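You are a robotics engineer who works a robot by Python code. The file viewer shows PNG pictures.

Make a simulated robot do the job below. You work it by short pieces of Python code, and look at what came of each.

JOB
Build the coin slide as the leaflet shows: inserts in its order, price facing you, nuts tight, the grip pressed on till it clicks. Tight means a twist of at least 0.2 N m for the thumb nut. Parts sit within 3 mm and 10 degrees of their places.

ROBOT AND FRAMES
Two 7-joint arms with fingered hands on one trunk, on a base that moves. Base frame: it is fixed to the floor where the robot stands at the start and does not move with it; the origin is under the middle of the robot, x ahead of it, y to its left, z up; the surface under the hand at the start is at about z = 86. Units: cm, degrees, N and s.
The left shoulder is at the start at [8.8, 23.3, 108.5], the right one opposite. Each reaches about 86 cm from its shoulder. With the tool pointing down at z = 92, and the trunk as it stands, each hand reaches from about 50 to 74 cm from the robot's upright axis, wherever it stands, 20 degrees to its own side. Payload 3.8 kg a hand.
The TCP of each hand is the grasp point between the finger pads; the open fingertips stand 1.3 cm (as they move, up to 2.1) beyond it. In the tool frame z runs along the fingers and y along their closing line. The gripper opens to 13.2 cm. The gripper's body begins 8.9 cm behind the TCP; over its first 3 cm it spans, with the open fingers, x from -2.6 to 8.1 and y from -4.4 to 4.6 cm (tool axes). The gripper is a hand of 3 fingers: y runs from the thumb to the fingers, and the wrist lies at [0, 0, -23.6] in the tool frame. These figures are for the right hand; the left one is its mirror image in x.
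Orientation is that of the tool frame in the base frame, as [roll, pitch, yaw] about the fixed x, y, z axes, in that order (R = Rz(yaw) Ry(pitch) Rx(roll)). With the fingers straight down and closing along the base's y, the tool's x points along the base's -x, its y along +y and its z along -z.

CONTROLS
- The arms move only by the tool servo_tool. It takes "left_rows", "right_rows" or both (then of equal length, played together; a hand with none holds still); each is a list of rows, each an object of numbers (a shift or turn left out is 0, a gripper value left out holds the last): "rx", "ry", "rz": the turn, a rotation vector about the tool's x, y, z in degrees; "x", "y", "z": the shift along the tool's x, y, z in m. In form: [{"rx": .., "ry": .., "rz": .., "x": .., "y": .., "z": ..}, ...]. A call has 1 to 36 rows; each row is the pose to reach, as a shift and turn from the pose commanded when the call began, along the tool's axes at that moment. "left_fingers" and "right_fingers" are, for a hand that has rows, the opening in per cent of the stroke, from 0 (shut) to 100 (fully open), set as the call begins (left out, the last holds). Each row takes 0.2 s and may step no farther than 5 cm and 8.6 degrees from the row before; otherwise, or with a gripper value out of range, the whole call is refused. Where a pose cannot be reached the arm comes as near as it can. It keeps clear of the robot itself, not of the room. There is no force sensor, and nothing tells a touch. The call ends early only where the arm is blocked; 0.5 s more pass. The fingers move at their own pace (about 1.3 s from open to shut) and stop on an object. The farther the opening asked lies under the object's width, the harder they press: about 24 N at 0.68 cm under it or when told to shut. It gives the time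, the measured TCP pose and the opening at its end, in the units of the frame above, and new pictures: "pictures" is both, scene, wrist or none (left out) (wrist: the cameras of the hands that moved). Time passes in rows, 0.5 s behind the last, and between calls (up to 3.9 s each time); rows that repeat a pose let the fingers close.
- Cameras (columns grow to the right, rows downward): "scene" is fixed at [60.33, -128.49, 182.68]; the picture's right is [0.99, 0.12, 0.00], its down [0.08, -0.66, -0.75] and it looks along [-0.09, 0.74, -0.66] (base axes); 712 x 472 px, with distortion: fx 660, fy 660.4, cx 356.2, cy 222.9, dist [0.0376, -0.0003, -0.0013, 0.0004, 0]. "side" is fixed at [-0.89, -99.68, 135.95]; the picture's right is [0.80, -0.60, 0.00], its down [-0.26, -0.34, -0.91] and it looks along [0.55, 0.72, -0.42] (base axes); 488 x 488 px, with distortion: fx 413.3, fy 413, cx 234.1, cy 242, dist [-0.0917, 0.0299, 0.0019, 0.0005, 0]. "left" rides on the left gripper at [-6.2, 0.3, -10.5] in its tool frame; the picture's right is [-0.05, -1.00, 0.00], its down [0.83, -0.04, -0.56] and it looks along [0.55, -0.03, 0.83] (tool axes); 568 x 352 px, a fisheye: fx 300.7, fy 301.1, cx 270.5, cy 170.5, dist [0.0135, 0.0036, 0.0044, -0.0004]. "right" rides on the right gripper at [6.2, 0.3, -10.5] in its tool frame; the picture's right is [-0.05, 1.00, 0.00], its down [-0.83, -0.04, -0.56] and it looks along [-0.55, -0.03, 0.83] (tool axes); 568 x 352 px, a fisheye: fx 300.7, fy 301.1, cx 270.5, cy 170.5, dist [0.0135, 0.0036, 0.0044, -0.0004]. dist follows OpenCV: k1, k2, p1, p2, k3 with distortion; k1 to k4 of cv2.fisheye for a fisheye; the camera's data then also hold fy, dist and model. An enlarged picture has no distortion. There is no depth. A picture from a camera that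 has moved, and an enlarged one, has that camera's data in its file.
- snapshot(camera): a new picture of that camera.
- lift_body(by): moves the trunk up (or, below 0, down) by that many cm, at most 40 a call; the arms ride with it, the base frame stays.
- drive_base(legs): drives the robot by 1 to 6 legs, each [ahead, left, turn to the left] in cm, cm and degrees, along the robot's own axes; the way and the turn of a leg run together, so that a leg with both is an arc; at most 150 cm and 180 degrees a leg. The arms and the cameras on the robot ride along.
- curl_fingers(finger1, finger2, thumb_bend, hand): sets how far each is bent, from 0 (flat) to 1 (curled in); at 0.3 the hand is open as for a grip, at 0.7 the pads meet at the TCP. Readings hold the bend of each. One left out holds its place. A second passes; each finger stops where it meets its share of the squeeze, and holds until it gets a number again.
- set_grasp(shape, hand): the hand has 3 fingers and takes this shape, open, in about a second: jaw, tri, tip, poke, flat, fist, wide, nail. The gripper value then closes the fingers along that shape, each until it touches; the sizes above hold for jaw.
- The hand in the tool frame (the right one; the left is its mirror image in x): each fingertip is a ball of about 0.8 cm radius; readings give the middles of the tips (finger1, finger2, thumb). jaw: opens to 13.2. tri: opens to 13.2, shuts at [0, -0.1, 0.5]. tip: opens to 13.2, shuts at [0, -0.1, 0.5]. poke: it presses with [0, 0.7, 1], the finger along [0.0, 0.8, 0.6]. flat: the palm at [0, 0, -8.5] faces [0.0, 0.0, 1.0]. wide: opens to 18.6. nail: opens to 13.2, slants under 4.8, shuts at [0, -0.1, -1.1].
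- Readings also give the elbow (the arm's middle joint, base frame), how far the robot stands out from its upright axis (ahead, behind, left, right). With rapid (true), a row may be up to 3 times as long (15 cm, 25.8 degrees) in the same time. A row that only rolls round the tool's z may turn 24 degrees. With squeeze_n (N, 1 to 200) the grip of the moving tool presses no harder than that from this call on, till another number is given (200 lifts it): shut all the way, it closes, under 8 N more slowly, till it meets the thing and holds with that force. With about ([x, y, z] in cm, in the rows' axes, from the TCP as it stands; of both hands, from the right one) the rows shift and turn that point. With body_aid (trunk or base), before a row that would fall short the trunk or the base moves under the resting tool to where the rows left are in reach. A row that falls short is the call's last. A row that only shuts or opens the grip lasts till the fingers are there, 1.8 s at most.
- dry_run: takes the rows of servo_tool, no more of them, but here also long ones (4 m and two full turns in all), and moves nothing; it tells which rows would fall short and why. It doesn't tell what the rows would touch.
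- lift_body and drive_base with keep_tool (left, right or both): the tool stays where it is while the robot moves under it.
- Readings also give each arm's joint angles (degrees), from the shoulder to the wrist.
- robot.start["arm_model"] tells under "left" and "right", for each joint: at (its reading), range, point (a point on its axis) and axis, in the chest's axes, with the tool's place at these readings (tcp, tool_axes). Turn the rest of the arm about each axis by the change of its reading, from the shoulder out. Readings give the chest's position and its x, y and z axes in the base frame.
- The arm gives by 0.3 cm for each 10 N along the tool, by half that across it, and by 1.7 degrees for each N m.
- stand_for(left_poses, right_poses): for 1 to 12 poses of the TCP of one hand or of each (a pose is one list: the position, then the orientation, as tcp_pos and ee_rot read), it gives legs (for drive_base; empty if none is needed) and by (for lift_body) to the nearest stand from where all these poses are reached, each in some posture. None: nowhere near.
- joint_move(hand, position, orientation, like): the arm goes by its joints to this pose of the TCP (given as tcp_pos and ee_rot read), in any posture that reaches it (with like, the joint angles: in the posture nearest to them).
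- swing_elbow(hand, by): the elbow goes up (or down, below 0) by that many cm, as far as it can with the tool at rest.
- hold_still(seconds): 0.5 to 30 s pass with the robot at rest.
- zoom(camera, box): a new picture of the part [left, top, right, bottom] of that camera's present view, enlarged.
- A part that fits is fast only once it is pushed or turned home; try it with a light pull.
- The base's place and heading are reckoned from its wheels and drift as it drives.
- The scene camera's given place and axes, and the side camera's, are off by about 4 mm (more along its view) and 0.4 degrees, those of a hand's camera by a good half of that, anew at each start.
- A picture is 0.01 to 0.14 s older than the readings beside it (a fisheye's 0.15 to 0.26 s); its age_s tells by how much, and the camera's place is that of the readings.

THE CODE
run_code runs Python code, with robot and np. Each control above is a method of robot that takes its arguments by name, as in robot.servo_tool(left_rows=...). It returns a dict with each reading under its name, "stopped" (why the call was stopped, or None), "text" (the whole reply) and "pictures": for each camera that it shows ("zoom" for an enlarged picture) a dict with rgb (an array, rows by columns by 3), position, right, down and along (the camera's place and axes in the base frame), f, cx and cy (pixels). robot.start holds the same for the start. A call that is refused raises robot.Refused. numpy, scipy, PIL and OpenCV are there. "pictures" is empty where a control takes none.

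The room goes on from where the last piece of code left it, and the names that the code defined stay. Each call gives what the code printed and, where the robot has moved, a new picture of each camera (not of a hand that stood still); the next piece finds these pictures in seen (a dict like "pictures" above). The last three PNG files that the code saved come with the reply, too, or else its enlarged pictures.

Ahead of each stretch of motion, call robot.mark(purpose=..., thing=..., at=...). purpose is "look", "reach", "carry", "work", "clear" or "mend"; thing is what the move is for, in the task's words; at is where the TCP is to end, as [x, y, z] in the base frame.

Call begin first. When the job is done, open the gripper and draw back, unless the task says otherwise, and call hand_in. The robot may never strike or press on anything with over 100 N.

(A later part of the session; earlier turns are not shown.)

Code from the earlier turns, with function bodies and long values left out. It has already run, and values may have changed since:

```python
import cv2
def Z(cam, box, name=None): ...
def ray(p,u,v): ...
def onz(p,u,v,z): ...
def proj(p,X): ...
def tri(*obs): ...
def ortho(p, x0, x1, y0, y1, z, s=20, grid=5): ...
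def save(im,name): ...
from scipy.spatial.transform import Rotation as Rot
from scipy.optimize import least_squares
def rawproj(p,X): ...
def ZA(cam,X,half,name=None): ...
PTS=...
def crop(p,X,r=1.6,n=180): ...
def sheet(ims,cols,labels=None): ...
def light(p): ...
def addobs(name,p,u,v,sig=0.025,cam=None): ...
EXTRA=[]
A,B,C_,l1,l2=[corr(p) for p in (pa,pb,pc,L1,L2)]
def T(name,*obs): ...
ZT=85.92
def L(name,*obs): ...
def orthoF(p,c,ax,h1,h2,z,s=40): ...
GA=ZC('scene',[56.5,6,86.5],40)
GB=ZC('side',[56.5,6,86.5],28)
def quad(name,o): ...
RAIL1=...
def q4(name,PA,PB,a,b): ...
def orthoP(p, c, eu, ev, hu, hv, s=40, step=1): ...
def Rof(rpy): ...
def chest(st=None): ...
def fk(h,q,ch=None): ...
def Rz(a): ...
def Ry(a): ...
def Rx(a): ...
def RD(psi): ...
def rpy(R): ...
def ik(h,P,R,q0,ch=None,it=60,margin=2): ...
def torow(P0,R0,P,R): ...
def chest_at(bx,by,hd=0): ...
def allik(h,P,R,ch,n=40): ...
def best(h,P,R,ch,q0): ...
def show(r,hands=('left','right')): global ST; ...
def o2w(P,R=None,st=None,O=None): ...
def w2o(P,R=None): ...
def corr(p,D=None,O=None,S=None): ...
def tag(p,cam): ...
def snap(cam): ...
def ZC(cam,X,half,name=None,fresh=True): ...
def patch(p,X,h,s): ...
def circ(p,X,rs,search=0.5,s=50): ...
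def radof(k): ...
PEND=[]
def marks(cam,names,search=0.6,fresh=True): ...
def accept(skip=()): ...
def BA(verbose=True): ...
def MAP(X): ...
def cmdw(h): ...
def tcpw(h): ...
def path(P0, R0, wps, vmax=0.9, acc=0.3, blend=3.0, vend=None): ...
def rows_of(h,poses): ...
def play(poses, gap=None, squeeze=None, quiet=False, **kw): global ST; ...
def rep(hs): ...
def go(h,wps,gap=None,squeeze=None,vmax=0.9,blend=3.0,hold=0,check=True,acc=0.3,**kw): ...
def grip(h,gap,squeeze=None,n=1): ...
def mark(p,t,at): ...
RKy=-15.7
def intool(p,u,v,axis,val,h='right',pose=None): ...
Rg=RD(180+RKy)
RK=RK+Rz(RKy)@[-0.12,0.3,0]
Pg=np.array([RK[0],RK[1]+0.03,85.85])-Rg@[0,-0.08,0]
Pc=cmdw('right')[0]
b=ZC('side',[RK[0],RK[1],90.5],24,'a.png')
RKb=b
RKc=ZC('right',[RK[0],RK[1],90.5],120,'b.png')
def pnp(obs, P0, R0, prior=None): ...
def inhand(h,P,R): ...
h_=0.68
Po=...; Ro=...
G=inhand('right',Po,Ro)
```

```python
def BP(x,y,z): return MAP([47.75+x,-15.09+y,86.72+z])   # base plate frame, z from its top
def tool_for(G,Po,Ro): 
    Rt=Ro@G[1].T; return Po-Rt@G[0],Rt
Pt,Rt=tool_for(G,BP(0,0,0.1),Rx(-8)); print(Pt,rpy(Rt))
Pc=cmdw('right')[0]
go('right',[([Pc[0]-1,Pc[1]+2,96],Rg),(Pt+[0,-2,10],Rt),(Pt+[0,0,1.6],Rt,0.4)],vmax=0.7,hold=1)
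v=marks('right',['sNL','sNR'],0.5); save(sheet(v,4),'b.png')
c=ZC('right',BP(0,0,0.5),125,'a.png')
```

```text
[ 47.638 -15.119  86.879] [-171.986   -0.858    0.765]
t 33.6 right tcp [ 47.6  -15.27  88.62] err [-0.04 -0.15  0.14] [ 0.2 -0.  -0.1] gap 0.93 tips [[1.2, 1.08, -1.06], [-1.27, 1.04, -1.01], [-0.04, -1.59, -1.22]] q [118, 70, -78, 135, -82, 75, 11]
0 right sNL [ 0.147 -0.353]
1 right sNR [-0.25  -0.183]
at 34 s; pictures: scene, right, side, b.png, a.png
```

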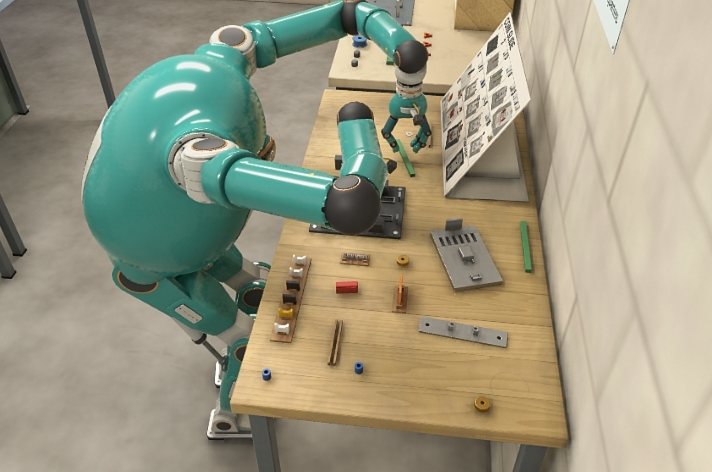

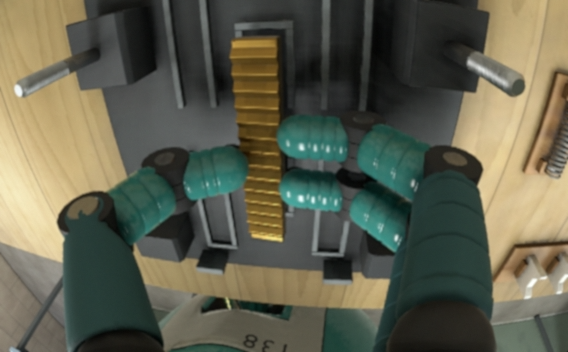

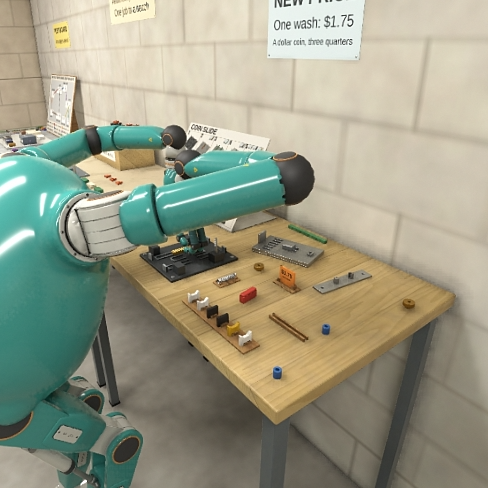

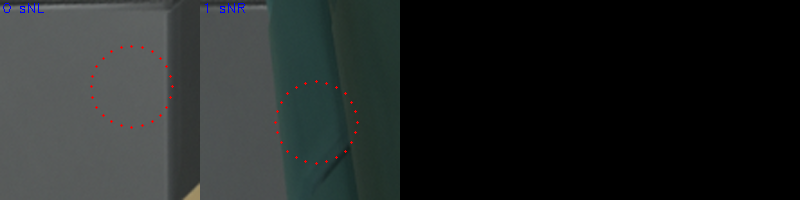

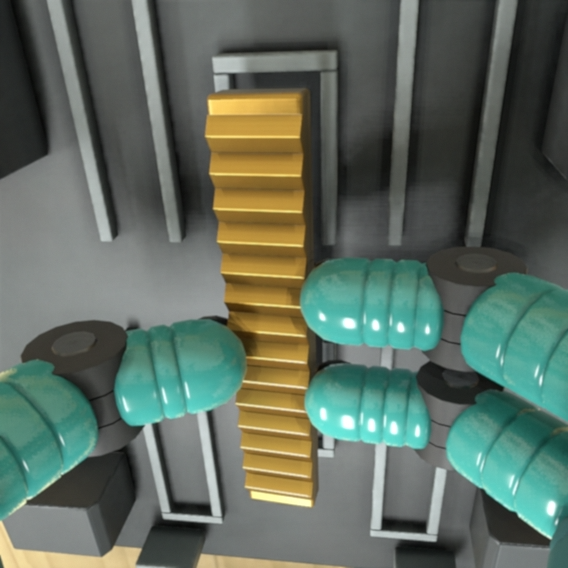

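```python
PEND.clear()
def rect(x0,x1,y0,y1,z): 
    c=[[x0,y0,z],[x1,y0,z],[x1,y1,z],[x0,y1,z]]; return [(c[i],c[(i+1)%4]) for i in range(4)]
def box(x0,x1,y0,y1,z0,z1): return rect(x0,x1,y0,y1,z0)+rect(x0,x1,y0,y1,z1)+[([x,y,z0],[x,y,z1]) for x in(x0,x1) for y in(y0,y1)]
def ring(x,y,z,r,n=24): 
    t=np.linspace(0,2*np.pi,n+1); c=[[x+r*np.cos(a),y+r*np.sin(a),z] for a in t]; return list(zip(c[:-1],c[1:]))
LIPS=[]
for yc,hw,hl in((3.2,.68,7.58),(-3.2,.68,7.58),(0,.88,4.58)):
    for s in(1,-1):
        for t in(1,-1): LIPS+=[([s*1.2,yc+t*hw,.35],[s*hl,yc+t*hw,.35]),([s*1.2,yc+t*(hw+.3),.35],[s*(hl+.3),yc+t*(hw+.3),.35]),([s*1.2,yc+t*hw,.35],[s*1.2,yc+t*(hw+.3),.35])]
        LIPS+=[([s*hl,yc-hw,.35],[s*hl,yc+hw,.35]),([s*(hl+.3),yc-hw-.3,.35],[s*(hl+.3),yc+hw+.3,.35])]
def draw(p,items,k=1.0,roi=None):
    im=np.ascontiguousarray(p['rgb']).copy()
    if k!=1: im=cv2.resize(im,None,fx=k,fy=k,interpolation=cv2.INTER_CUBIC)
    for segs,P,R,col in items:
        for a,b in segs:
            X=P+np.array([a,b],float)@R.T
            if np.any((X-p['position'])@p['along']<1): continue
            uv=(proj(p,X)+.5)*k-.5
            if np.abs(uv).max()>2e4: continue
            n=max(2,int(np.linalg.norm(uv[1]-uv[0])/4))
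            for t in np.linspace(0,1,n):
                u,v=np.round(uv[0]+t*(uv[1]-uv[0])).astype(int)
                if 0<=u<im.shape[1] and 0<=v<im.shape[0]: im[v,u]=col; im[min(v+1,im.shape[0]-1),u]=col; im[v,min(u+1,im.shape[1]-1)]=col
    return im
def handmask(rgb):
    f=rgb.astype(np.float32); m=((f[...,1]>f[...,0]*1.25+5)&(f[...,2]>f[...,0]*1.2+5)&(f[...,2]>0.8*f[...,1])&(f[...,2]<1.3*f[...,1])).astype(np.uint8)
    return cv2.dilate(cv2.morphologyEx(m,cv2.MORPH_OPEN,np.ones((3,3),np.uint8)),np.ones((11,11),np.uint8))>0
def efit(pics,segs,P0,R0,prior=(.2,.2,.1,.3,.3,.5),searches=(.14,.1,.06,.05),step=.12,thr=6,verbose=True):
    M=[];Dv=[]
    for a,b in segs:
        a=np.array(a,float);b=np.array(b,float);L=np.linalg.norm(b-a);n=max(1,int(L/step))
        for t in (np.arange(n)+.5)/n: M.append(a+t*(b-a));Dv.append((b-a)/L)
    M=np.array(M);Dv=np.array(Dv); x=np.zeros(6); pre=[]
    for p in pics:
        f=cv2.GaussianBlur(p['rgb'].astype(np.float32),(0,0),1.0); pre.append((cv2.Sobel(f,cv2.CV_32F,1,0)/8,cv2.Sobel(f,cv2.CV_32F,0,1)/8,handmask(p['rgb'])))
    def pose(x): return P0+x[:3],Rot.from_rotvec(np.radians(x[3:])).as_matrix()@R0
    for sr in searches:
        P,R=pose(x); X=P+M@R.T; data=[]
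        for p,(gx,gy,hm) in zip(pics,pre):
            uv=proj(p,X); tg=proj(p,X+0.01*Dv@R.T)-uv; tn=np.linalg.norm(tg,axis=1); tg/=tn[:,None]+1e-9; nr=np.stack([-tg[:,1],tg[:,0]],1)
            dep=(X-p['position'])@p['along']; sc=p['f']/np.maximum(dep,1); H,W=gx.shape[:2]
            ok=(uv[:,0]>4)&(uv[:,0]<W-5)&(uv[:,1]>4)&(uv[:,1]<H-5)&(dep>1)
            ok[ok]&=~hm[uv[ok,1].astype(int),uv[ok,0].astype(int)]
            if not ok.any(): continue
            o=np.linspace(-1,1,21)[None]*np.maximum(sr*sc[ok],2)[:,None]; U=(uv[ok,0,None]+o*nr[ok,0,None]).astype(np.float32); V=(uv[ok,1,None]+o*nr[ok,1,None]).astype(np.float32)
            g=np.linalg.norm(cv2.remap(gx,U,V,cv2.INTER_LINEAR)*nr[ok,0,None,None]+cv2.remap(gy,U,V,cv2.INTER_LINEAR)*nr[ok,1,None,None],axis=2)
            j=g.argmax(1); i=np.arange(len(j)); good=(j>0)&(j<20)&(g[i,j]>thr); jj=np.clip(j,1,19)
            dj=0.5*(g[i,jj-1]-g[i,jj+1])/(g[i,jj-1]-2*g[i,jj]+g[i,jj+1]-1e-9); off=o[i,jj]+np.clip(dj,-1,1)*(o[:,1]-o[:,0])
            idx=np.where(ok)[0][good]; data.append((p,idx,uv[idx]+off[good,None]*nr[idx],nr[idx],sc[idx]))
        def f(x):
            P,R=pose(x); r=[np.sum((proj(p,P+M[idx]@R.T)-q)*n,1)/s/0.03*0.3 for p,idx,q,n,s in data]; return np.concatenate(r+[x/np.array(prior)*0.3])
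        S=least_squares(f,x,loss='cauchy',f_scale=0.3); x=S.x
    r=S.fun[:-6]*0.1
    if verbose: print('efit d',x[:3].round(3),'rot',x[3:].round(2),'n',len(r),'of',len(M)*len(pics),'med',np.median(np.abs(r)).round(3))
    return pose(x)
I3=np.eye(3)
def recorr(p): return corr(p)
efit([recorr(A),recorr(B),recorr(l1),recorr(l2)],LIPS,BP(0,0,0),I3)
Pb,Rb=efit([c],LIPS,BP(0,0,0),I3,searches=(.2,.14,.1,.06,.05))
Pt_,Rt_=tcpw('right'); Po,Ro=Pt_+Rt_@G[0],Rt_@G[1]
RACKM=rect(-4.5,4.5,-.8,.8,.68)+[([4.5,-.8,0],[4.5,.8,0]),([-4.5,-.8,0],[4.5,-.8,0])]
b=ZC('side',BP(0,0,1),26)
save(draw(c,[(LIPS,Pb,Rb,(255,0,0)),(RACKM,Po,Ro,(0,0,255))],1.5),'a.png'); save(draw(b,[(LIPS,BP(0,0,0),I3,(255,0,0)),(RACKM,Po,Ro,(0,0,255))],1.5),'b.png')
```

```text
efit d [-0.02  -0.051  0.078] rot [-0.12  0.11  0.04] n 3804 of 5176 med 0.017
efit d [ 0.065  0.078 -0.11 ] rot [-0.05 -0.4  -0.02] n 708 of 1294 med 0.015
at 34 s; pictures: a.png, b.png
```

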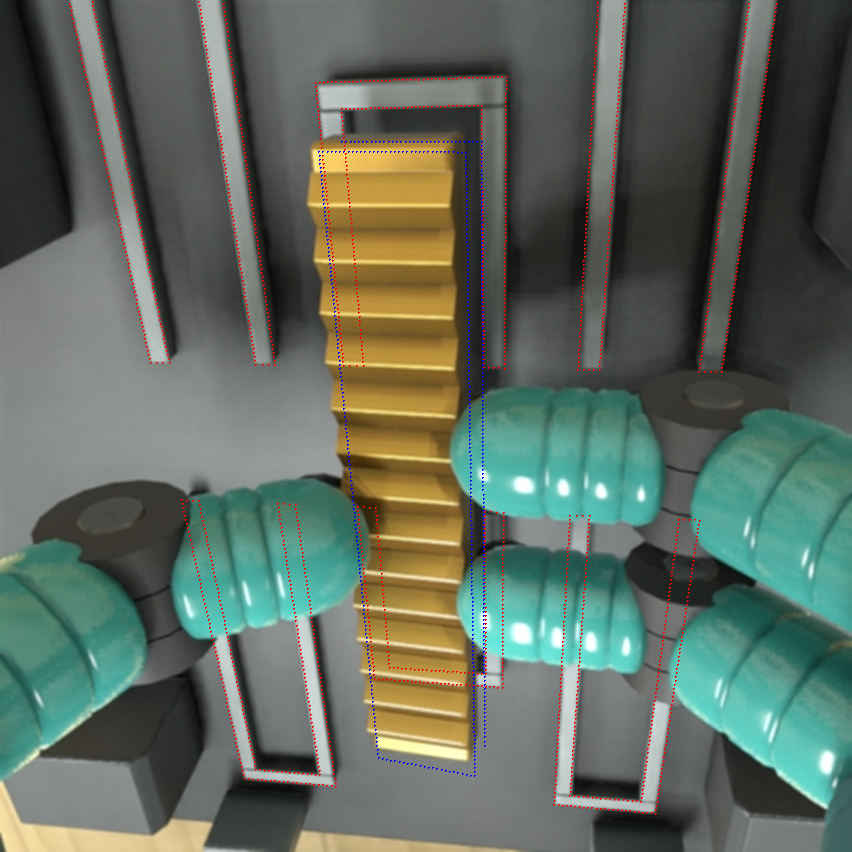

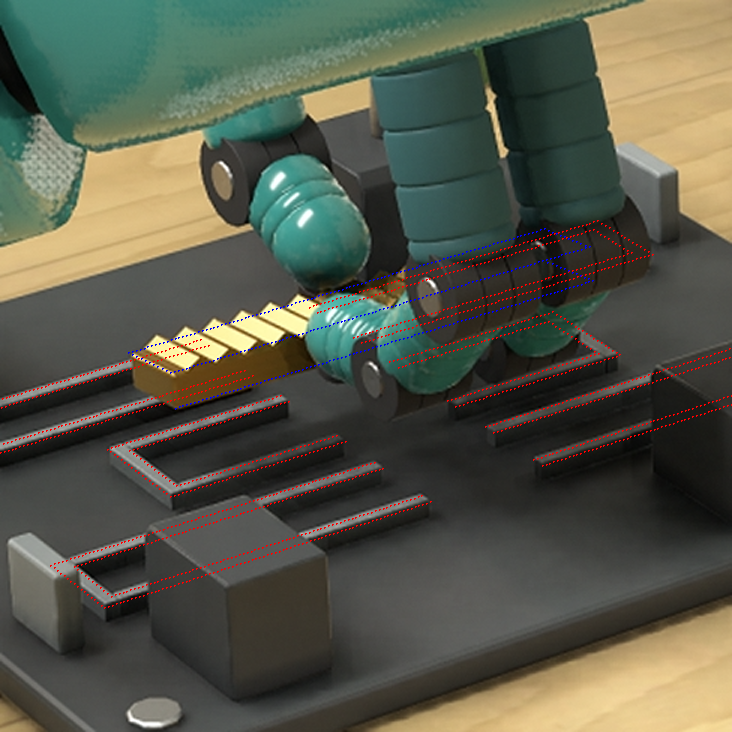

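```python
r=robot.hold_still(seconds=0.5); ST=r; rep(['right'])
c=ZC('right',BP(0,0,0.5),125)
Pb,Rb=efit([c],LIPS,BP(0,0,0),I3,searches=(.2,.14,.1,.06,.05))
```

```text
t 34.1 right tcp [ 47.59 -15.27  88.62] err [-0.05 -0.15  0.14] [ 0.2 -0.  -0.1] gap 0.93 tips [[1.2, 1.08, -1.06], [-1.27, 1.04, -1.01], [-0.04, -1.59, -1.22]] q [118, 70, -78, 135, -82, 75, 11]
efit d [ 0.027  0.073 -0.087] rot [-0.08  0.04 -0.01] n 706 of 1294 med 0.015
at 34 s; pictures: scene, side, 233_zoom.png
```

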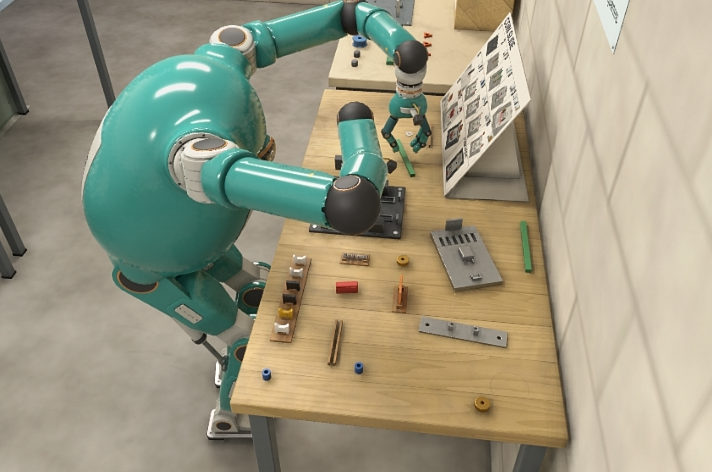

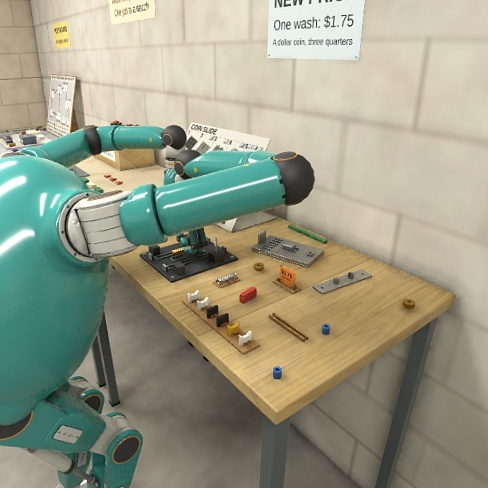

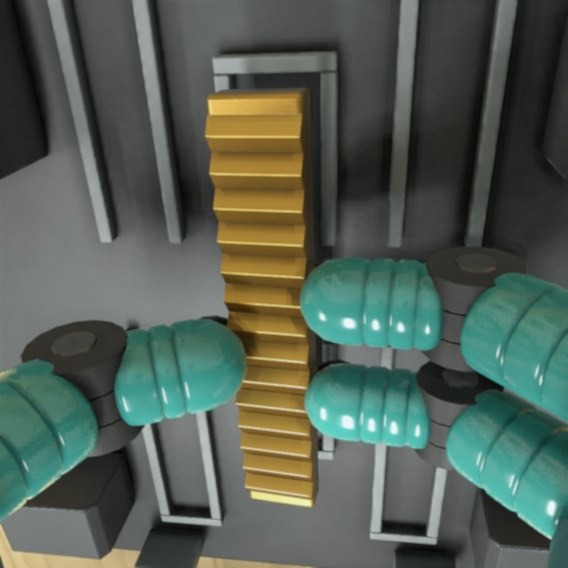

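```python
LIPS=[([a[0],a[1],.4],[b_[0],b_[1],.4]) for a,b_ in LIPS]
KP={'k%d'%i:np.array(v) for i,v in enumerate([[x,y,.4] for x in(-7.88,-1.2,1.2,7.88) for y in(-4.18,4.18)]+[[4.88,0,.4],[-4.88,0,.4]])}
PLATE=[BP(-0.02,-0.05,0.03),I3]
def BP(x,y,z): return PLATE[0]+PLATE[1]@np.array([x,y,z],float)
def platefit(p,segs=None,**kw):
    kw.setdefault('searches',(.2,.14,.1,.06,.05)); kw.setdefault('prior',(.3,.3,.3,.3,.3,.5))
    return efit([p],segs or LIPS,PLATE[0],PLATE[1],**kw)
def plateobs(p,sig=0.03):
    p=corr(p); P,R=platefit(p); H,W=p['rgb'].shape[:2]
    for k,m in KP.items():
        u,v=proj(p,P+R@m)
        if -20<u<W+20 and -20<v<H+20:
            if k not in PTS: PTS[k]=BP(*m)
            addobs(k,p,u,v,sig)
def rigid(A,B):
    a,b=A.mean(0),B.mean(0); U,S_,Vt=np.linalg.svd((B-b).T@(A-a)); R=U@np.diag([1,1,np.linalg.det(U@Vt)])@Vt; return b-R@a,R
def upplate():
    P,R=rigid(np.array(list(KP.values())),np.array([PTS[k] for k in KP])); PLATE[0]=P; PLATE[1]=Rz(rpy(R)[2]); print('plate',P,rpy(R))
def kcon(D,P):
    ks=list(KP); A_=np.array([KP[k] for k in ks]); B_=np.array([P[k] for k in ks]); d=B_-B_.mean(0); a=A_-A_.mean(0)
    th=np.arctan2(np.sum(a[:,0]*d[:,1]-a[:,1]*d[:,0]),np.sum(a[:,0]*d[:,0]+a[:,1]*d[:,1]))
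    return ((d-a@Rz(np.degrees(th)).T)/0.02).ravel()
for p in (l1,l2):
    p['stand']=0; p['shot']=('left',)+tuple(np.round(p['raw']['position'],2))
for p in (A,B,l1,l2,c,b): plateobs(p)
EXTRA.append(kcon); BA(False); upplate()
def reg(p,P,R,P1=None,R1=None):
    # move the picture's camera so that a model fitted at (P,R) comes to lie at (P1,R1)
    P1=PLATE[0] if P1 is None else P1; R1=PLATE[1] if R1 is None else R1; Q=R1@R.T; q=dict(p)
    q['position']=P1+Q@(p['position']-P)
    for k in('right','down','along'): q[k]=Q@p[k]
    return q
c2=corr(c); c2=reg(c2,*platefit(c2)); b=ZC('side',BP(-2,0,2),16); b2=b
save(np.hstack([cv2.resize(b['rgb'],(568,568),interpolation=cv2.INTER_CUBIC),c['rgb']]),'a.png')
```

```text
efit d [-0.076  0.651 -0.552] rot [0.01 0.11 0.02] n 1195 of 1294 med 0.012
efit d [ 0.199  0.412 -0.228] rot [-0.02  0.09  0.04] n 1015 of 1294 med 0.012
efit d [ 0.001 -0.032 -0.097] rot [-0.28  0.07  0.03] n 603 of 1294 med 0.017
efit d [ 0.003 -0.026 -0.108] rot [-0.01  0.06  0.04] n 1034 of 1294 med 0.016
efit d [ 0.047  0.123 -0.168] rot [-0.08  0.04 -0.01] n 705 of 1294 med 0.014
efit d [ 0.134  0.256 -0.165] rot [-0.07  0.07  0.01] n 634 of 1294 med 0.01
scene [-0.169  0.161  0.52   0.036  0.244  0.162] +- [0.18 0.18 0.16 0.06 0.07 0.08]
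side [-0.053  0.317 -0.269  0.143 -0.033 -0.161] +- [0.14 0.17 0.1  0.06 0.08 0.05]
left [-0.2    0.067  0.034 -0.061  0.004  0.076] +- [0.06 0.11 0.14 0.13 0.09 0.08]
right [ 0.07   0.124  0.128  0.038 -0.025  0.219] +- [0.04 0.1  0.13 0.07 0.07 0.07]
odo 1 [-0.453  0.082 -0.227] rms 0.014 max 0.046 sFR left
last shots [('right', [0.01, 0.01, -0.01, -0.03, 0.01, 0.0]), ('right', [0.01, -0.04, 0.01, 0.04, 0.01, 0.01]), ('right', [-0.01, 0.03, -0.0, -0.02, -0.01, -0.0])]
plate [ 47.741 -14.966  86.583] [-0.038  0.027 -0.062]
efit d [-0.004  0.001 -0.018] rot [-0.07  0.05 -0.01] n 705 of 1294 med 0.015
at 34 s; pictures: a.png
```

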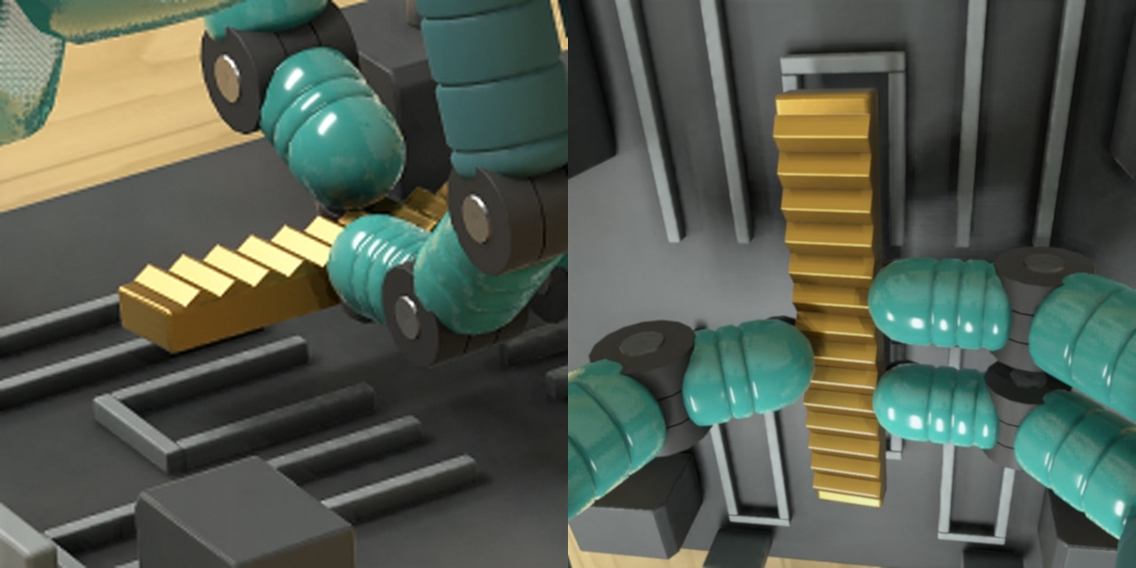

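```python
c=corr(c); b=corr(b); k=488/568
Po,Ro=pnp([(b,[-4.5,.8,h_],120*k,288*k),(b,[-4.5,-.8,h_],172*k,313*k),(b,[-4.5,.8,0],123*k,326*k),(b,[-4.5,-.8,0],172*k,353*k),
 (c,[4.5,.8,h_],207,97),(c,[4.5,-.8,h_],303,96),(c,[4.5,-.8,0],311,89),(c,[-4.5,.8,h_],250,498),(c,[-4.5,-.8,h_],313,506)],BP(0,0,1.8),Rx(-8))
print('rel',Po-PLATE[0])
RM2=rect(-4.5,4.5,-.8,.8,h_)+[([4.5,-.8,0],[4.5,.8,0]),([-4.5,-.8,0],[4.5,-.8,0]),([-4.5,-.8,0],[-4.5,.8,0]),([-4.5,.8,0],[-4.5,.8,h_]),([-4.5,-.8,0],[-4.5,-.8,h_])]
save(np.hstack([draw(b,[(LIPS,*PLATE,(255,0,0)),(RM2,Po,Ro,(0,0,255))],568/488),draw(c,[(LIPS,*PLATE,(255,0,0)),(RM2,Po,Ro,(0,0,255))])]),'a.png')
G=inhand('right',Po,Ro); print(G[0],rpy(G[1])); rep(['right'])
```

```text
pnp [ 47.76 -15.1   88.47] rpy [-5.9 -1.3  0. ] res [0.05 0.05 0.02 0.05 0.05 0.02 0.04 0.01 0.05]
rel [ 0.023 -0.129  1.89 ]
[ 0.129 -0.2    0.179] [165.905   0.533   0.553]
t 34.1 right tcp [ 47.64 -15.32  88.62] err [-0.04 -0.15  0.14] [ 0.2 -0.  -0.1] gap 0.93 tips [[1.2, 1.08, -1.06], [-1.27, 1.04, -1.01], [-0.04, -1.59, -1.22]] q [118, 70, -78, 135, -82, 75, 11]
at 34 s; pictures: a.png
```

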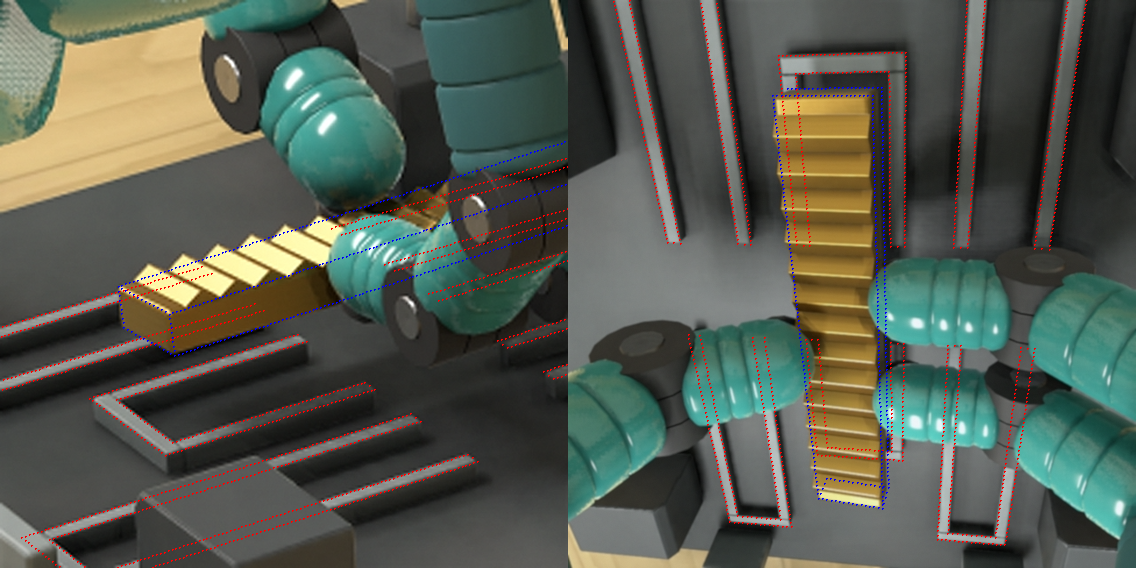

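```python
def err(h):
    P,R=tcpw(h); Pc,Rc=cmdw(h); return P-Pc,R@Rc.T
def aim(h,Pt,Rt,k=1.0,vmax=0.15,**kw):
    # command so that the measured pose lands on (Pt,Rt), assuming the present offset persists
    e,Q=err(h); return go(h,[(Pt-k*e,Q.T@Rt)],vmax=vmax,check=False,**kw)
def obj(h,G):
    P,R=tcpw(h); return P+R@G[0],R@G[1]
def rel(h,G):
    P,R=obj(h,G); d=PLATE[1].T@(P-PLATE[0]); print('  part rel',d.round(3),rpy(PLATE[1].T@R).round(1)); return d
Rtar=PLATE[1]@Rx(-5.5)
aim('right',*tool_for(G,BP(0,0,0.75),Rtar),k=0.5); rel('right',G)
```

```text
t 34.9 right tcp [ 47.49 -15.25  87.56] err [-0.15 -0.14  0.15] [ 0.1 -0.2  0.2] gap 0.93 tips [[1.2, 1.08, -1.06], [-1.27, 1.04, -1.01], [-0.04, -1.59, -1.22]] q [116, 69, -79, 135, -83, 74, 10]
  part rel [-0.131 -0.058  0.828] [-5.6 -0.1  0.3]
at 35 s; pictures: scene, right, side
```

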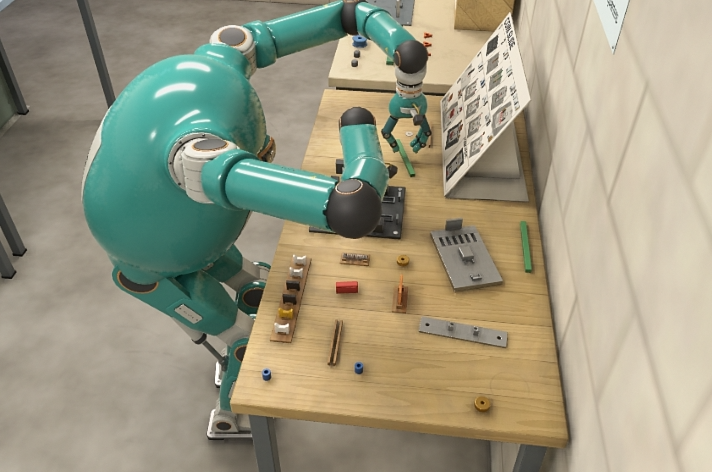

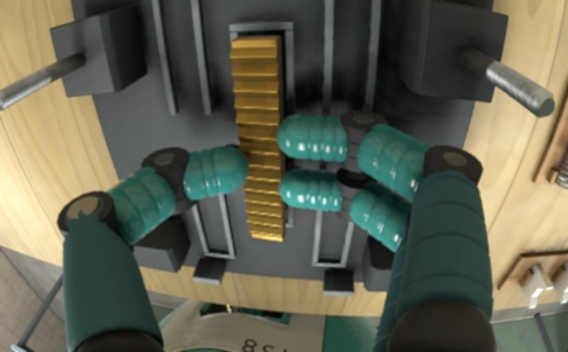

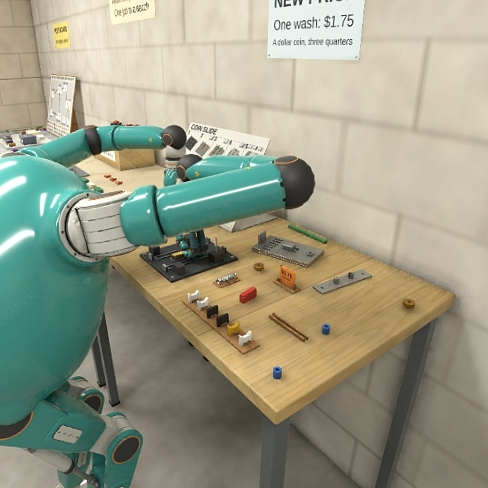

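```python
aim('right',*tool_for(G,BP(0,0,0.55),Rtar)); d=rel('right',G)
c=ZC('right',BP(0,0,0.5),110); b=ZC('side',BP(-2,0,1),16)
Po,Ro=obj('right',G); platefit(c)
save(np.hstack([draw(b,[(LIPS,*PLATE,(255,0,0)),(RM2,Po,Ro,(0,0,255))],568/488),draw(c,[(LIPS,*PLATE,(255,0,0)),(RM2,Po,Ro,(0,0,255))])]),'a.png')
```

```text
t 35.7 right tcp [ 47.64 -15.19  87.29] err [-0.13 -0.13  0.16] [-0.2  0.2  0. ] gap 1.0 tips [[1.19, 1.18, -1.08], [-1.27, 1.04, -1.01], [-0.04, -1.59, -1.22]] q [116, 69, -79, 134, -83, 74, 10]
  part rel [0.02  0.    0.556] [-5.8  0.4 -0.2]
efit d [ 0.027 -0.082 -0.058] rot [-0.23 -0.03 -0.18] n 590 of 1294 med 0.017
at 36 s; pictures: scene, side, a.png
```

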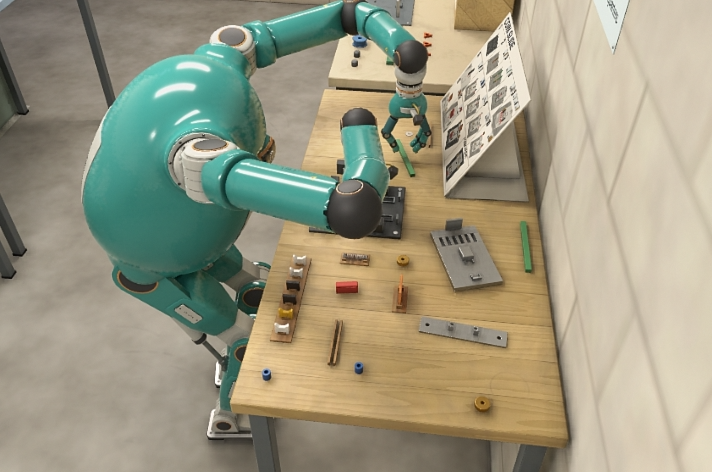

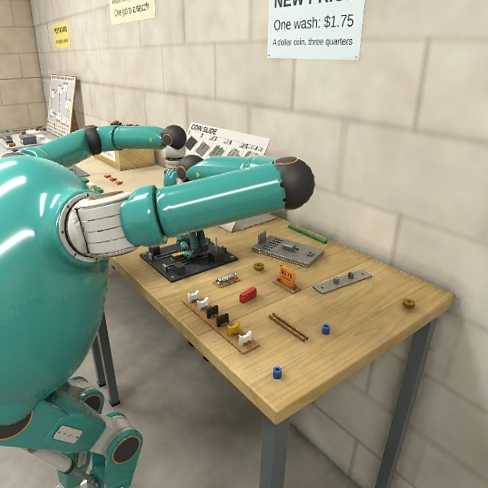

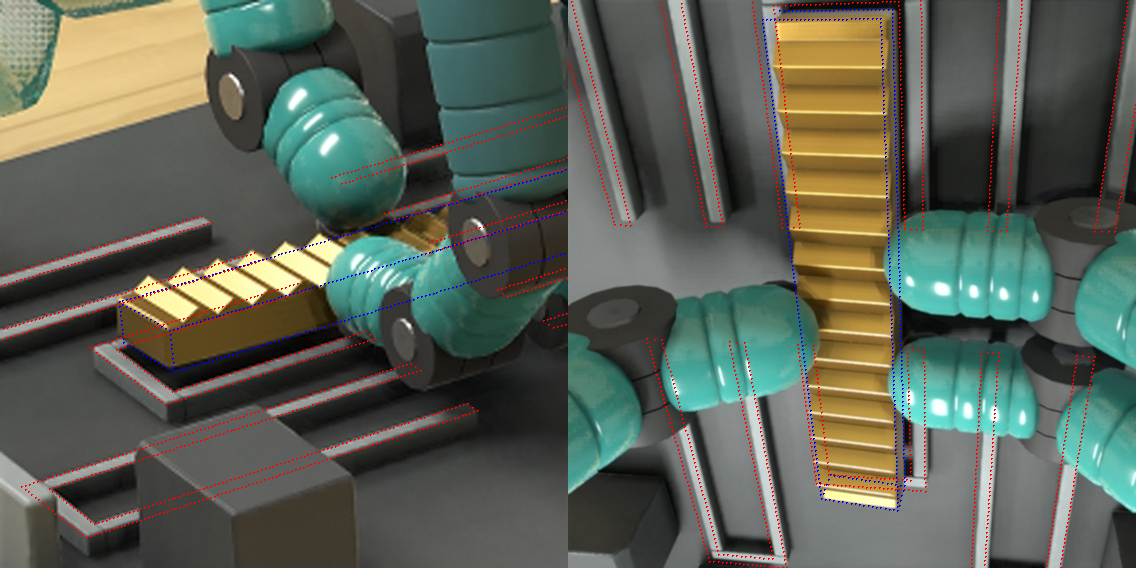

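```python
aim('right',*tool_for(G,BP(-0.01,-0.04,0.15),Rtar),hold=1); d=rel('right',G)
c=ZC('right',BP(0,0,0.5),125); b=ZC('side',BP(-2,0,1),16)
Po,Ro=obj('right',G); platefit(c)
save(np.hstack([cv2.resize(b['rgb'],(568,568),interpolation=cv2.INTER_CUBIC),c['rgb']]),'a.png')
```

```text
t 36.6 right tcp [ 47.77 -15.15  87.15] err [ 0.03 -0.05  0.43] [ 0.3 -0.1 -0.3] gap 1.12 tips [[1.19, 1.18, -1.08], [-1.21, 1.16, -1.14], [0.01, -1.6, -1.29]] q [116, 69, -80, 135, -84, 73, 11]
  part rel [0.152 0.042 0.421] [-5.  -0.2 -0.3]
efit d [ 0.064 -0.022 -0.068] rot [-0.02 -0.02  0.03] n 752 of 1294 med 0.016
at 37 s; pictures: scene, side, a.png
```

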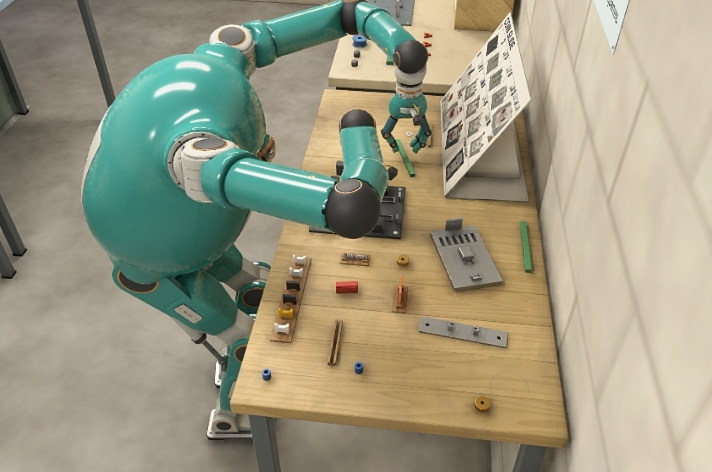

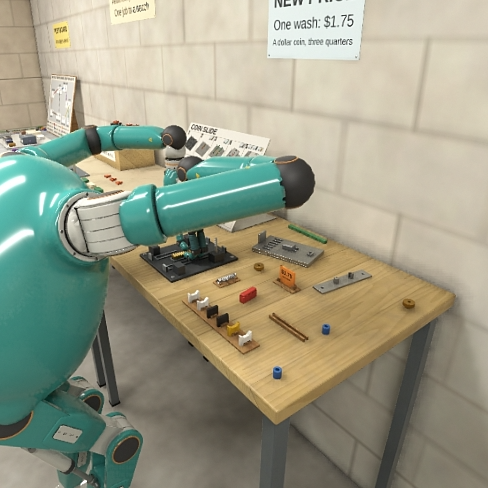

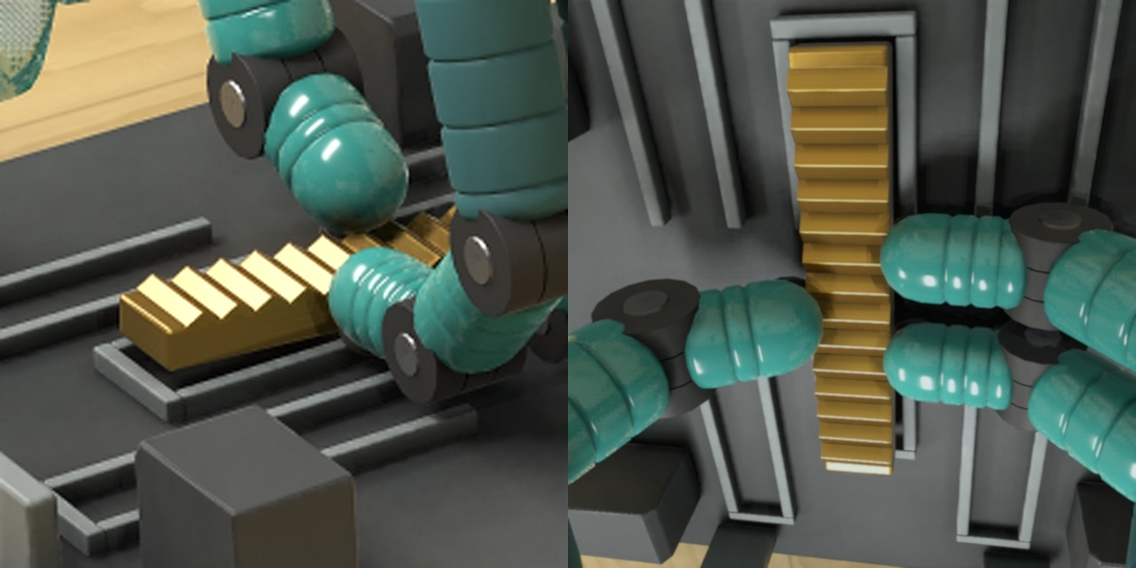

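```python
c2=reg(c,*platefit(c)); k=488/568
Po,Ro=pnp([(b,[-4.5,.8,h_],120*k,296*k),(b,[-4.5,-.8,h_],168*k,332*k),(b,[-4.5,.8,0],122*k,334*k),(b,[-4.5,-.8,0],171*k,370*k),
 (c2,[4.5,.8,h_],221,52),(c2,[4.5,-.8,h_],319,51),(c2,[4.5,-.8,0],320,43),(c2,[-4.5,.8,h_],257,471),(c2,[-4.5,-.8,h_],324,474)],BP(0,0,.4),I3)
for m in([4.5,.8,0],[4.5,-.8,0],[-4.5,.8,0],[-4.5,-.8,0]): print(m,(PLATE[1].T@(Po+Ro@m-PLATE[0])).round(2))
```

```text
efit d [ 0.064 -0.022 -0.068] rot [-0.02 -0.02  0.03] n 752 of 1294 med 0.016
pnp [ 47.73 -14.95  87.13] rpy [ 0.1  1.1 -0.7] res [0.05 0.01 0.03 0.04 0.09 0.03 0.08 0.03 0.05]
[4.5, 0.8, 0] [4.5  0.77 0.47]
[4.5, -0.8, 0] [ 4.48 -0.83  0.47]
[-4.5, 0.8, 0] [-4.5   0.86  0.64]
[-4.5, -0.8, 0] [-4.52 -0.74  0.63]
at 37 s; pictures: none, as the robot has not moved
```

```python
Pc,Rc=cmdw('right')
play({'right':[(Pc+[0,0,0.2],Rc)]*3},{'right':2.4})
c=ZC('right',BP(0,0,0.5),125); b=ZC('side',BP(-2,0,1),16)
save(np.hstack([cv2.resize(b['rgb'],(568,568),interpolation=cv2.INTER_CUBIC),c['rgb']]),'a.png')
```

```text
t 37.7 right tcp [ 47.77 -15.01  87.09] err [0.03 0.09 0.17] [ 0.2  0.  -0.2] gap 2.29 tips [[1.2, 1.91, -1.14], [-1.25, 1.84, -1.21], [0.03, -2.15, -1.23]] q [116, 69, -80, 135, -84, 73, 11]
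at 38 s; pictures: scene, right, side, a.png
```

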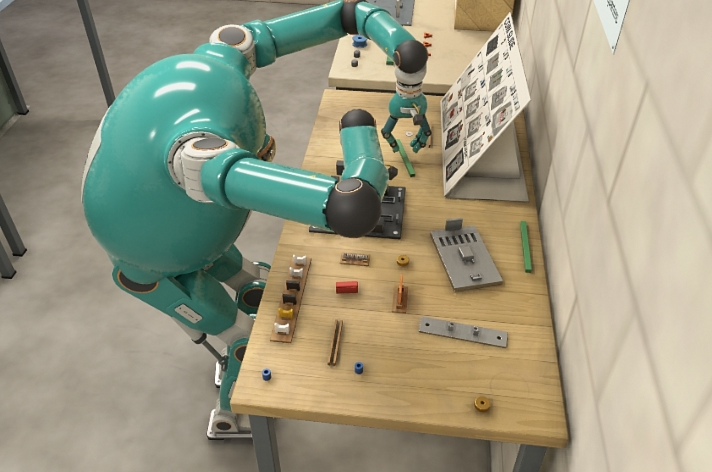

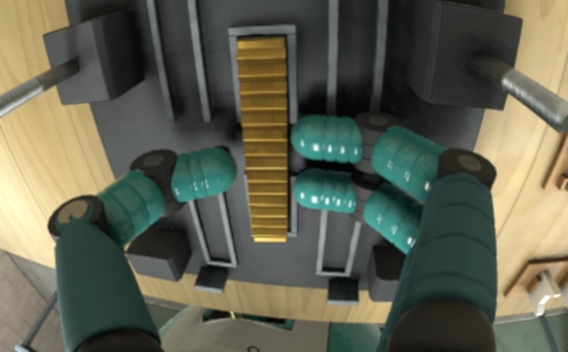

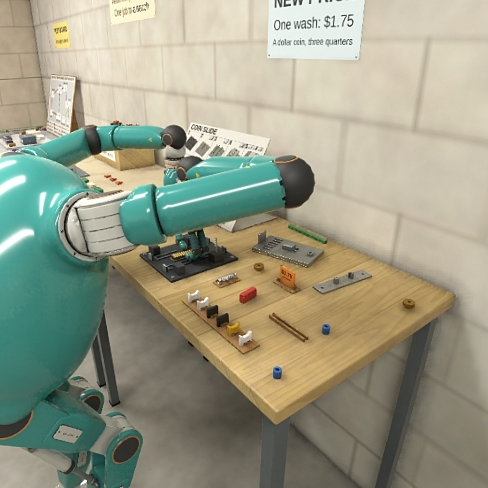

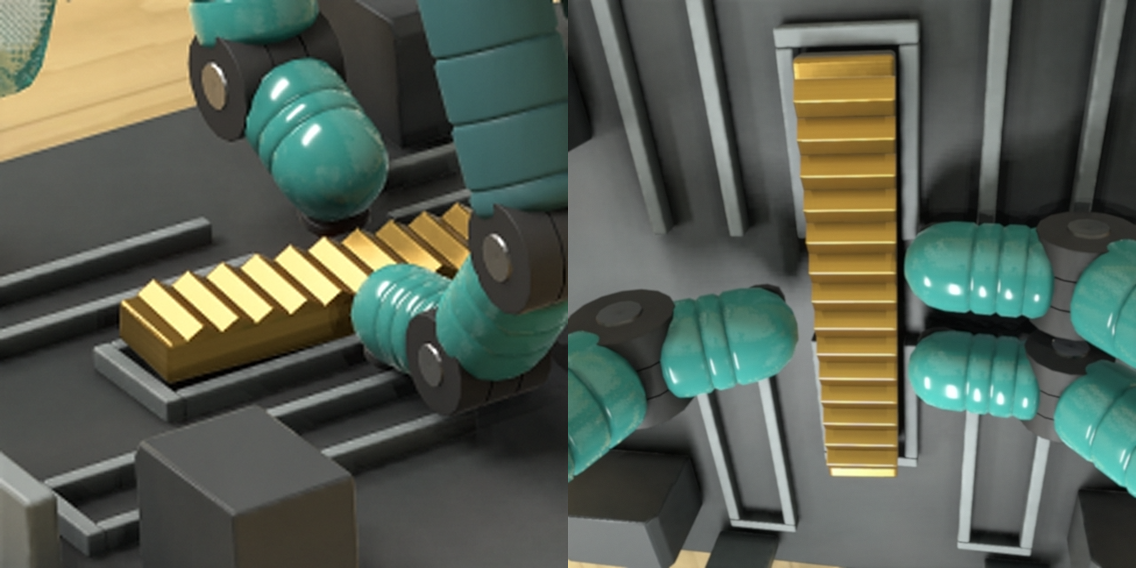

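```python
c2=reg(c,*platefit(c))
Po,Ro=pnp([(b,[-4.5,.8,h_],121*k,300*k),(b,[-4.5,-.8,h_],166*k,345*k),(b,[-4.5,.8,0],120*k,338*k),(b,[-4.5,-.8,0],169*k,383*k),
 (c2,[4.5,.8,h_],226,62),(c2,[4.5,-.8,h_],327,60),(c2,[-4.5,.8,h_],262,475),(c2,[-4.5,-.8,h_],328,476)],BP(0,0,.4),I3)
for m in([4.5,.8,0],[4.5,-.8,0],[-4.5,.8,0],[-4.5,-.8,0]): print(m,(PLATE[1].T@(Po+Ro@m-PLATE[0])).round(2))
def tips(h):
    P,R=tcpw(h); return np.array([PLATE[1].T@(P+R@np.array(t)-PLATE[0]) for t in ST[h+'_fingertips']])
print(tips('right'))
```

```text
efit d [ 0.04  -0.127  0.146] rot [-0.    0.09 -0.02] n 815 of 1294 med 0.017
pnp [ 47.73 -14.95  87.07] rpy [ 4.3 -0.1 -1.2] res [0.04 0.04 0.01 0.02 0.04 0.04 0.03 0.04]
[4.5, 0.8, 0] [4.51 0.72 0.55]
[4.5, -0.8, 0] [ 4.48 -0.87  0.43]
[-4.5, 0.8, 0] [-4.49  0.9   0.54]
[-4.5, -0.8, 0] [-4.52 -0.7   0.42]
[[ 1.246 -2.1    1.328]
 [-1.204 -2.061  1.42 ]
 [ 0.049  1.887  2.058]]
at 38 s; pictures: none, as the robot has not moved
```

```python
mark('mend','rack',BP(-2.3,-0.85,0.65))
Rv=PLATE[1]@RD(180)
e,Q=err('right')
go('right',[(BP(-0.5,-0.1,0.8),Rv),(BP(-2.3,-0.35,0.62),Rv)],vmax=0.25,blend=0.5,check=False)
print(tips('right'))
aim('right',BP(-2.3,-0.82,0.62),Rv,vmax=0.04,hold=1); print(tips('right'))
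c=ZC('right',BP(0,0,0.5),125); b=ZC('side',BP(-1,0,1),22)
save(np.hstack([cv2.resize(b['rgb'],(568,568),interpolation=cv2.INTER_CUBIC),c['rgb']]),'a.png')
```

```text
t 39.5 right tcp [ 45.46 -15.33  87.12] err [ 0.01 -0.02 -0.08] [ 0.1 -0.3 -0.1] gap 2.47 tips [[1.2, 2.04, -1.0], [-1.2, 2.07, -0.97], [0.03, -2.15, -1.23]] q [120, 62, -81, 135, -82, 81, 19]
[[-1.093 -2.411  1.539]
 [-3.493 -2.438  1.497]
 [-2.259  1.78   1.771]]
t 40.3 right tcp [ 45.4  -15.76  87.18] err [-0.02  0.   -0.11] [ 0.3 -0.1 -0.2] gap 2.47 tips [[1.2, 2.04, -1.0], [-1.2, 2.07, -0.97], [0.03, -2.15, -1.23]] q [120, 63, -81, 136, -82, 81, 18]
[[-1.139 -2.845  1.585]
 [-3.539 -2.868  1.564]
 [-2.296  1.348  1.834]]
at 40 s; pictures: scene, right, side, a.png
```

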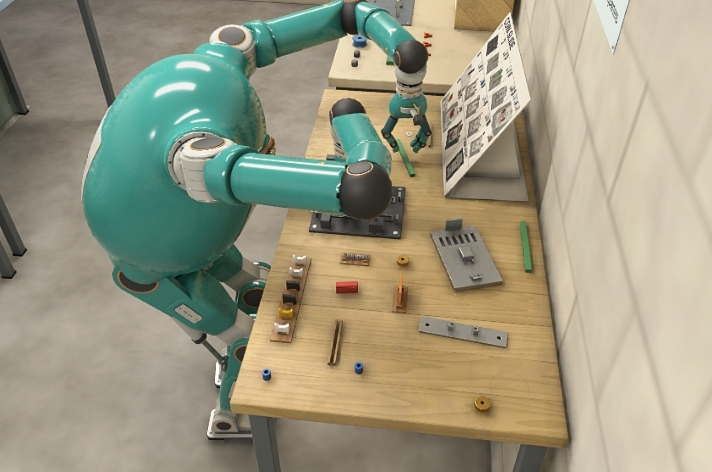

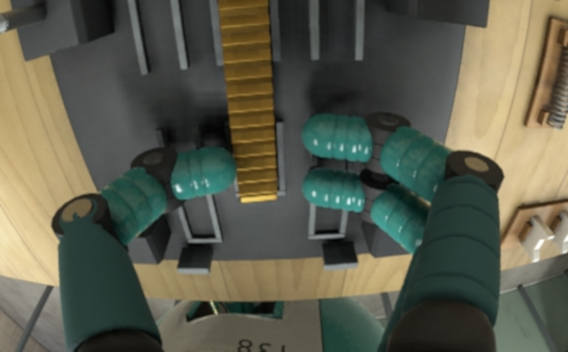

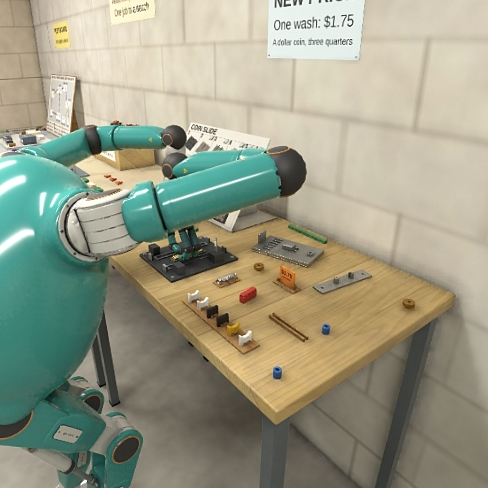

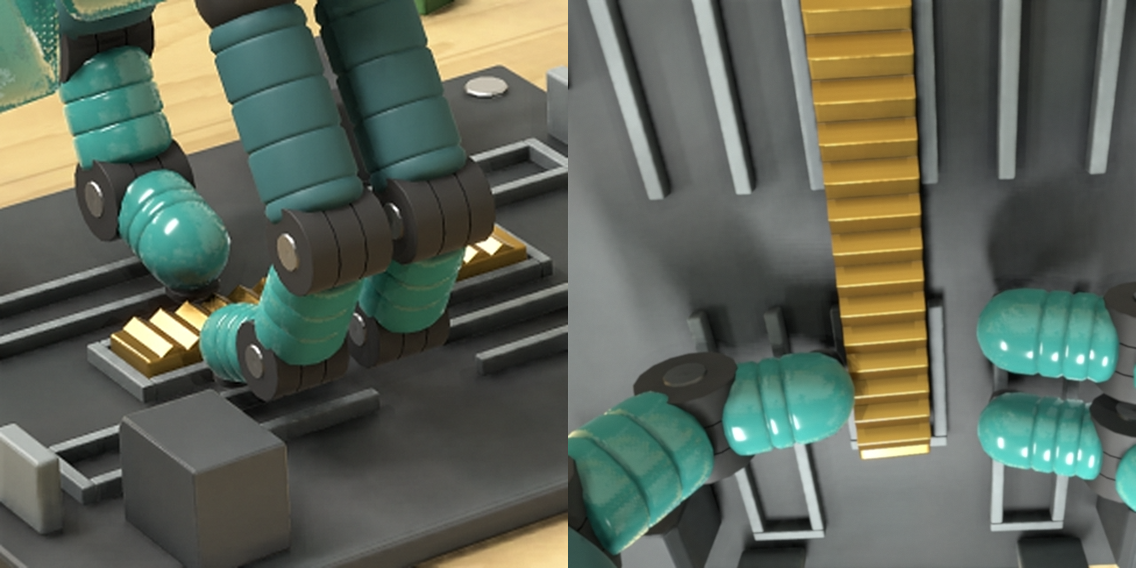

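```python
v=marks('left',['w1','w2'],0.4); accept(); BA(False); upplate()
ZTw=BP(0,0,-0.8)[2]; print('table',ZTw,MAP([56,5,ZT]))
RAILM=rect(-7.5,7.5,-.6,.6,1.0)
RL1=MAP(RAIL1[0]); c=ZC('left',[RL1[0],RL1[1],RL1[2]],140)
P1,R1=efit([c],RAILM,np.array([RL1[0],RL1[1],RL1[2]-1.0]),Rz(RAIL1[1]),prior=(.2,.2,.03,.01,.01,1))
P1b,R1b=efit([corr(GA),corr(GB)],RAILM,np.array([RL1[0],RL1[1],RL1[2]-1.0]),Rz(RAIL1[1]),prior=(.2,.2,.1,.01,.01,1))
print(P1,rpy(R1),P1b,rpy(R1b))
save(np.hstack([draw(c,[(RAILM,P1b,R1b,(255,0,0))]),np.vstack(v+[np.zeros((168,200,3),np.uint8)])]),'a.png')
```

```text
0 left w1 [ 0.198 -0.091]
1 left w2 [ 0.201 -0.099]
scene [-0.241  0.049  0.503 -0.012  0.268  0.203] +- [0.17 0.17 0.16 0.05 0.07 0.07]
side [-0.154  0.286 -0.27   0.13   0.034 -0.155] +- [0.12 0.16 0.1  0.05 0.07 0.05]
left [-0.12   0.072  0.019 -0.073 -0.003  0.117] +- [0.05 0.1  0.14 0.13 0.08 0.07]
right [ 0.109  0.109  0.102  0.007 -0.096  0.25 ] +- [0.04 0.09 0.13 0.07 0.06 0.06]
odo 1 [-0.495  0.06  -0.21 ] rms 0.014 max 0.05 sFR left
last shots [('right', [0.02, -0.03, 0.0, 0.03, 0.02, 0.02]), ('right', [-0.01, 0.02, -0.01, -0.01, -0.01, -0.0]), ('left', [0.02, 0.02, -0.0, -0.02, 0.02, -0.0])]
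plate [ 47.74  -15.026  86.618] [-0.045  0.028 -0.108]
table 85.81763566659022 [56.062  5.089 85.8  ]
efit d [-0.178  0.567 -0.6  ] rot [-0.   -0.    0.14] n 245 of 270 med 0.015
efit d [ 0.015  0.141 -0.052] rot [-0.1  0.   0. ] n 462 of 540 med 0.008
[56.678  6.215 85.196] [  0.     -0.001 -71.518] [56.87   5.788 85.744] [ -0.032  -0.096 -71.659]
at 40 s; pictures: a.png
```

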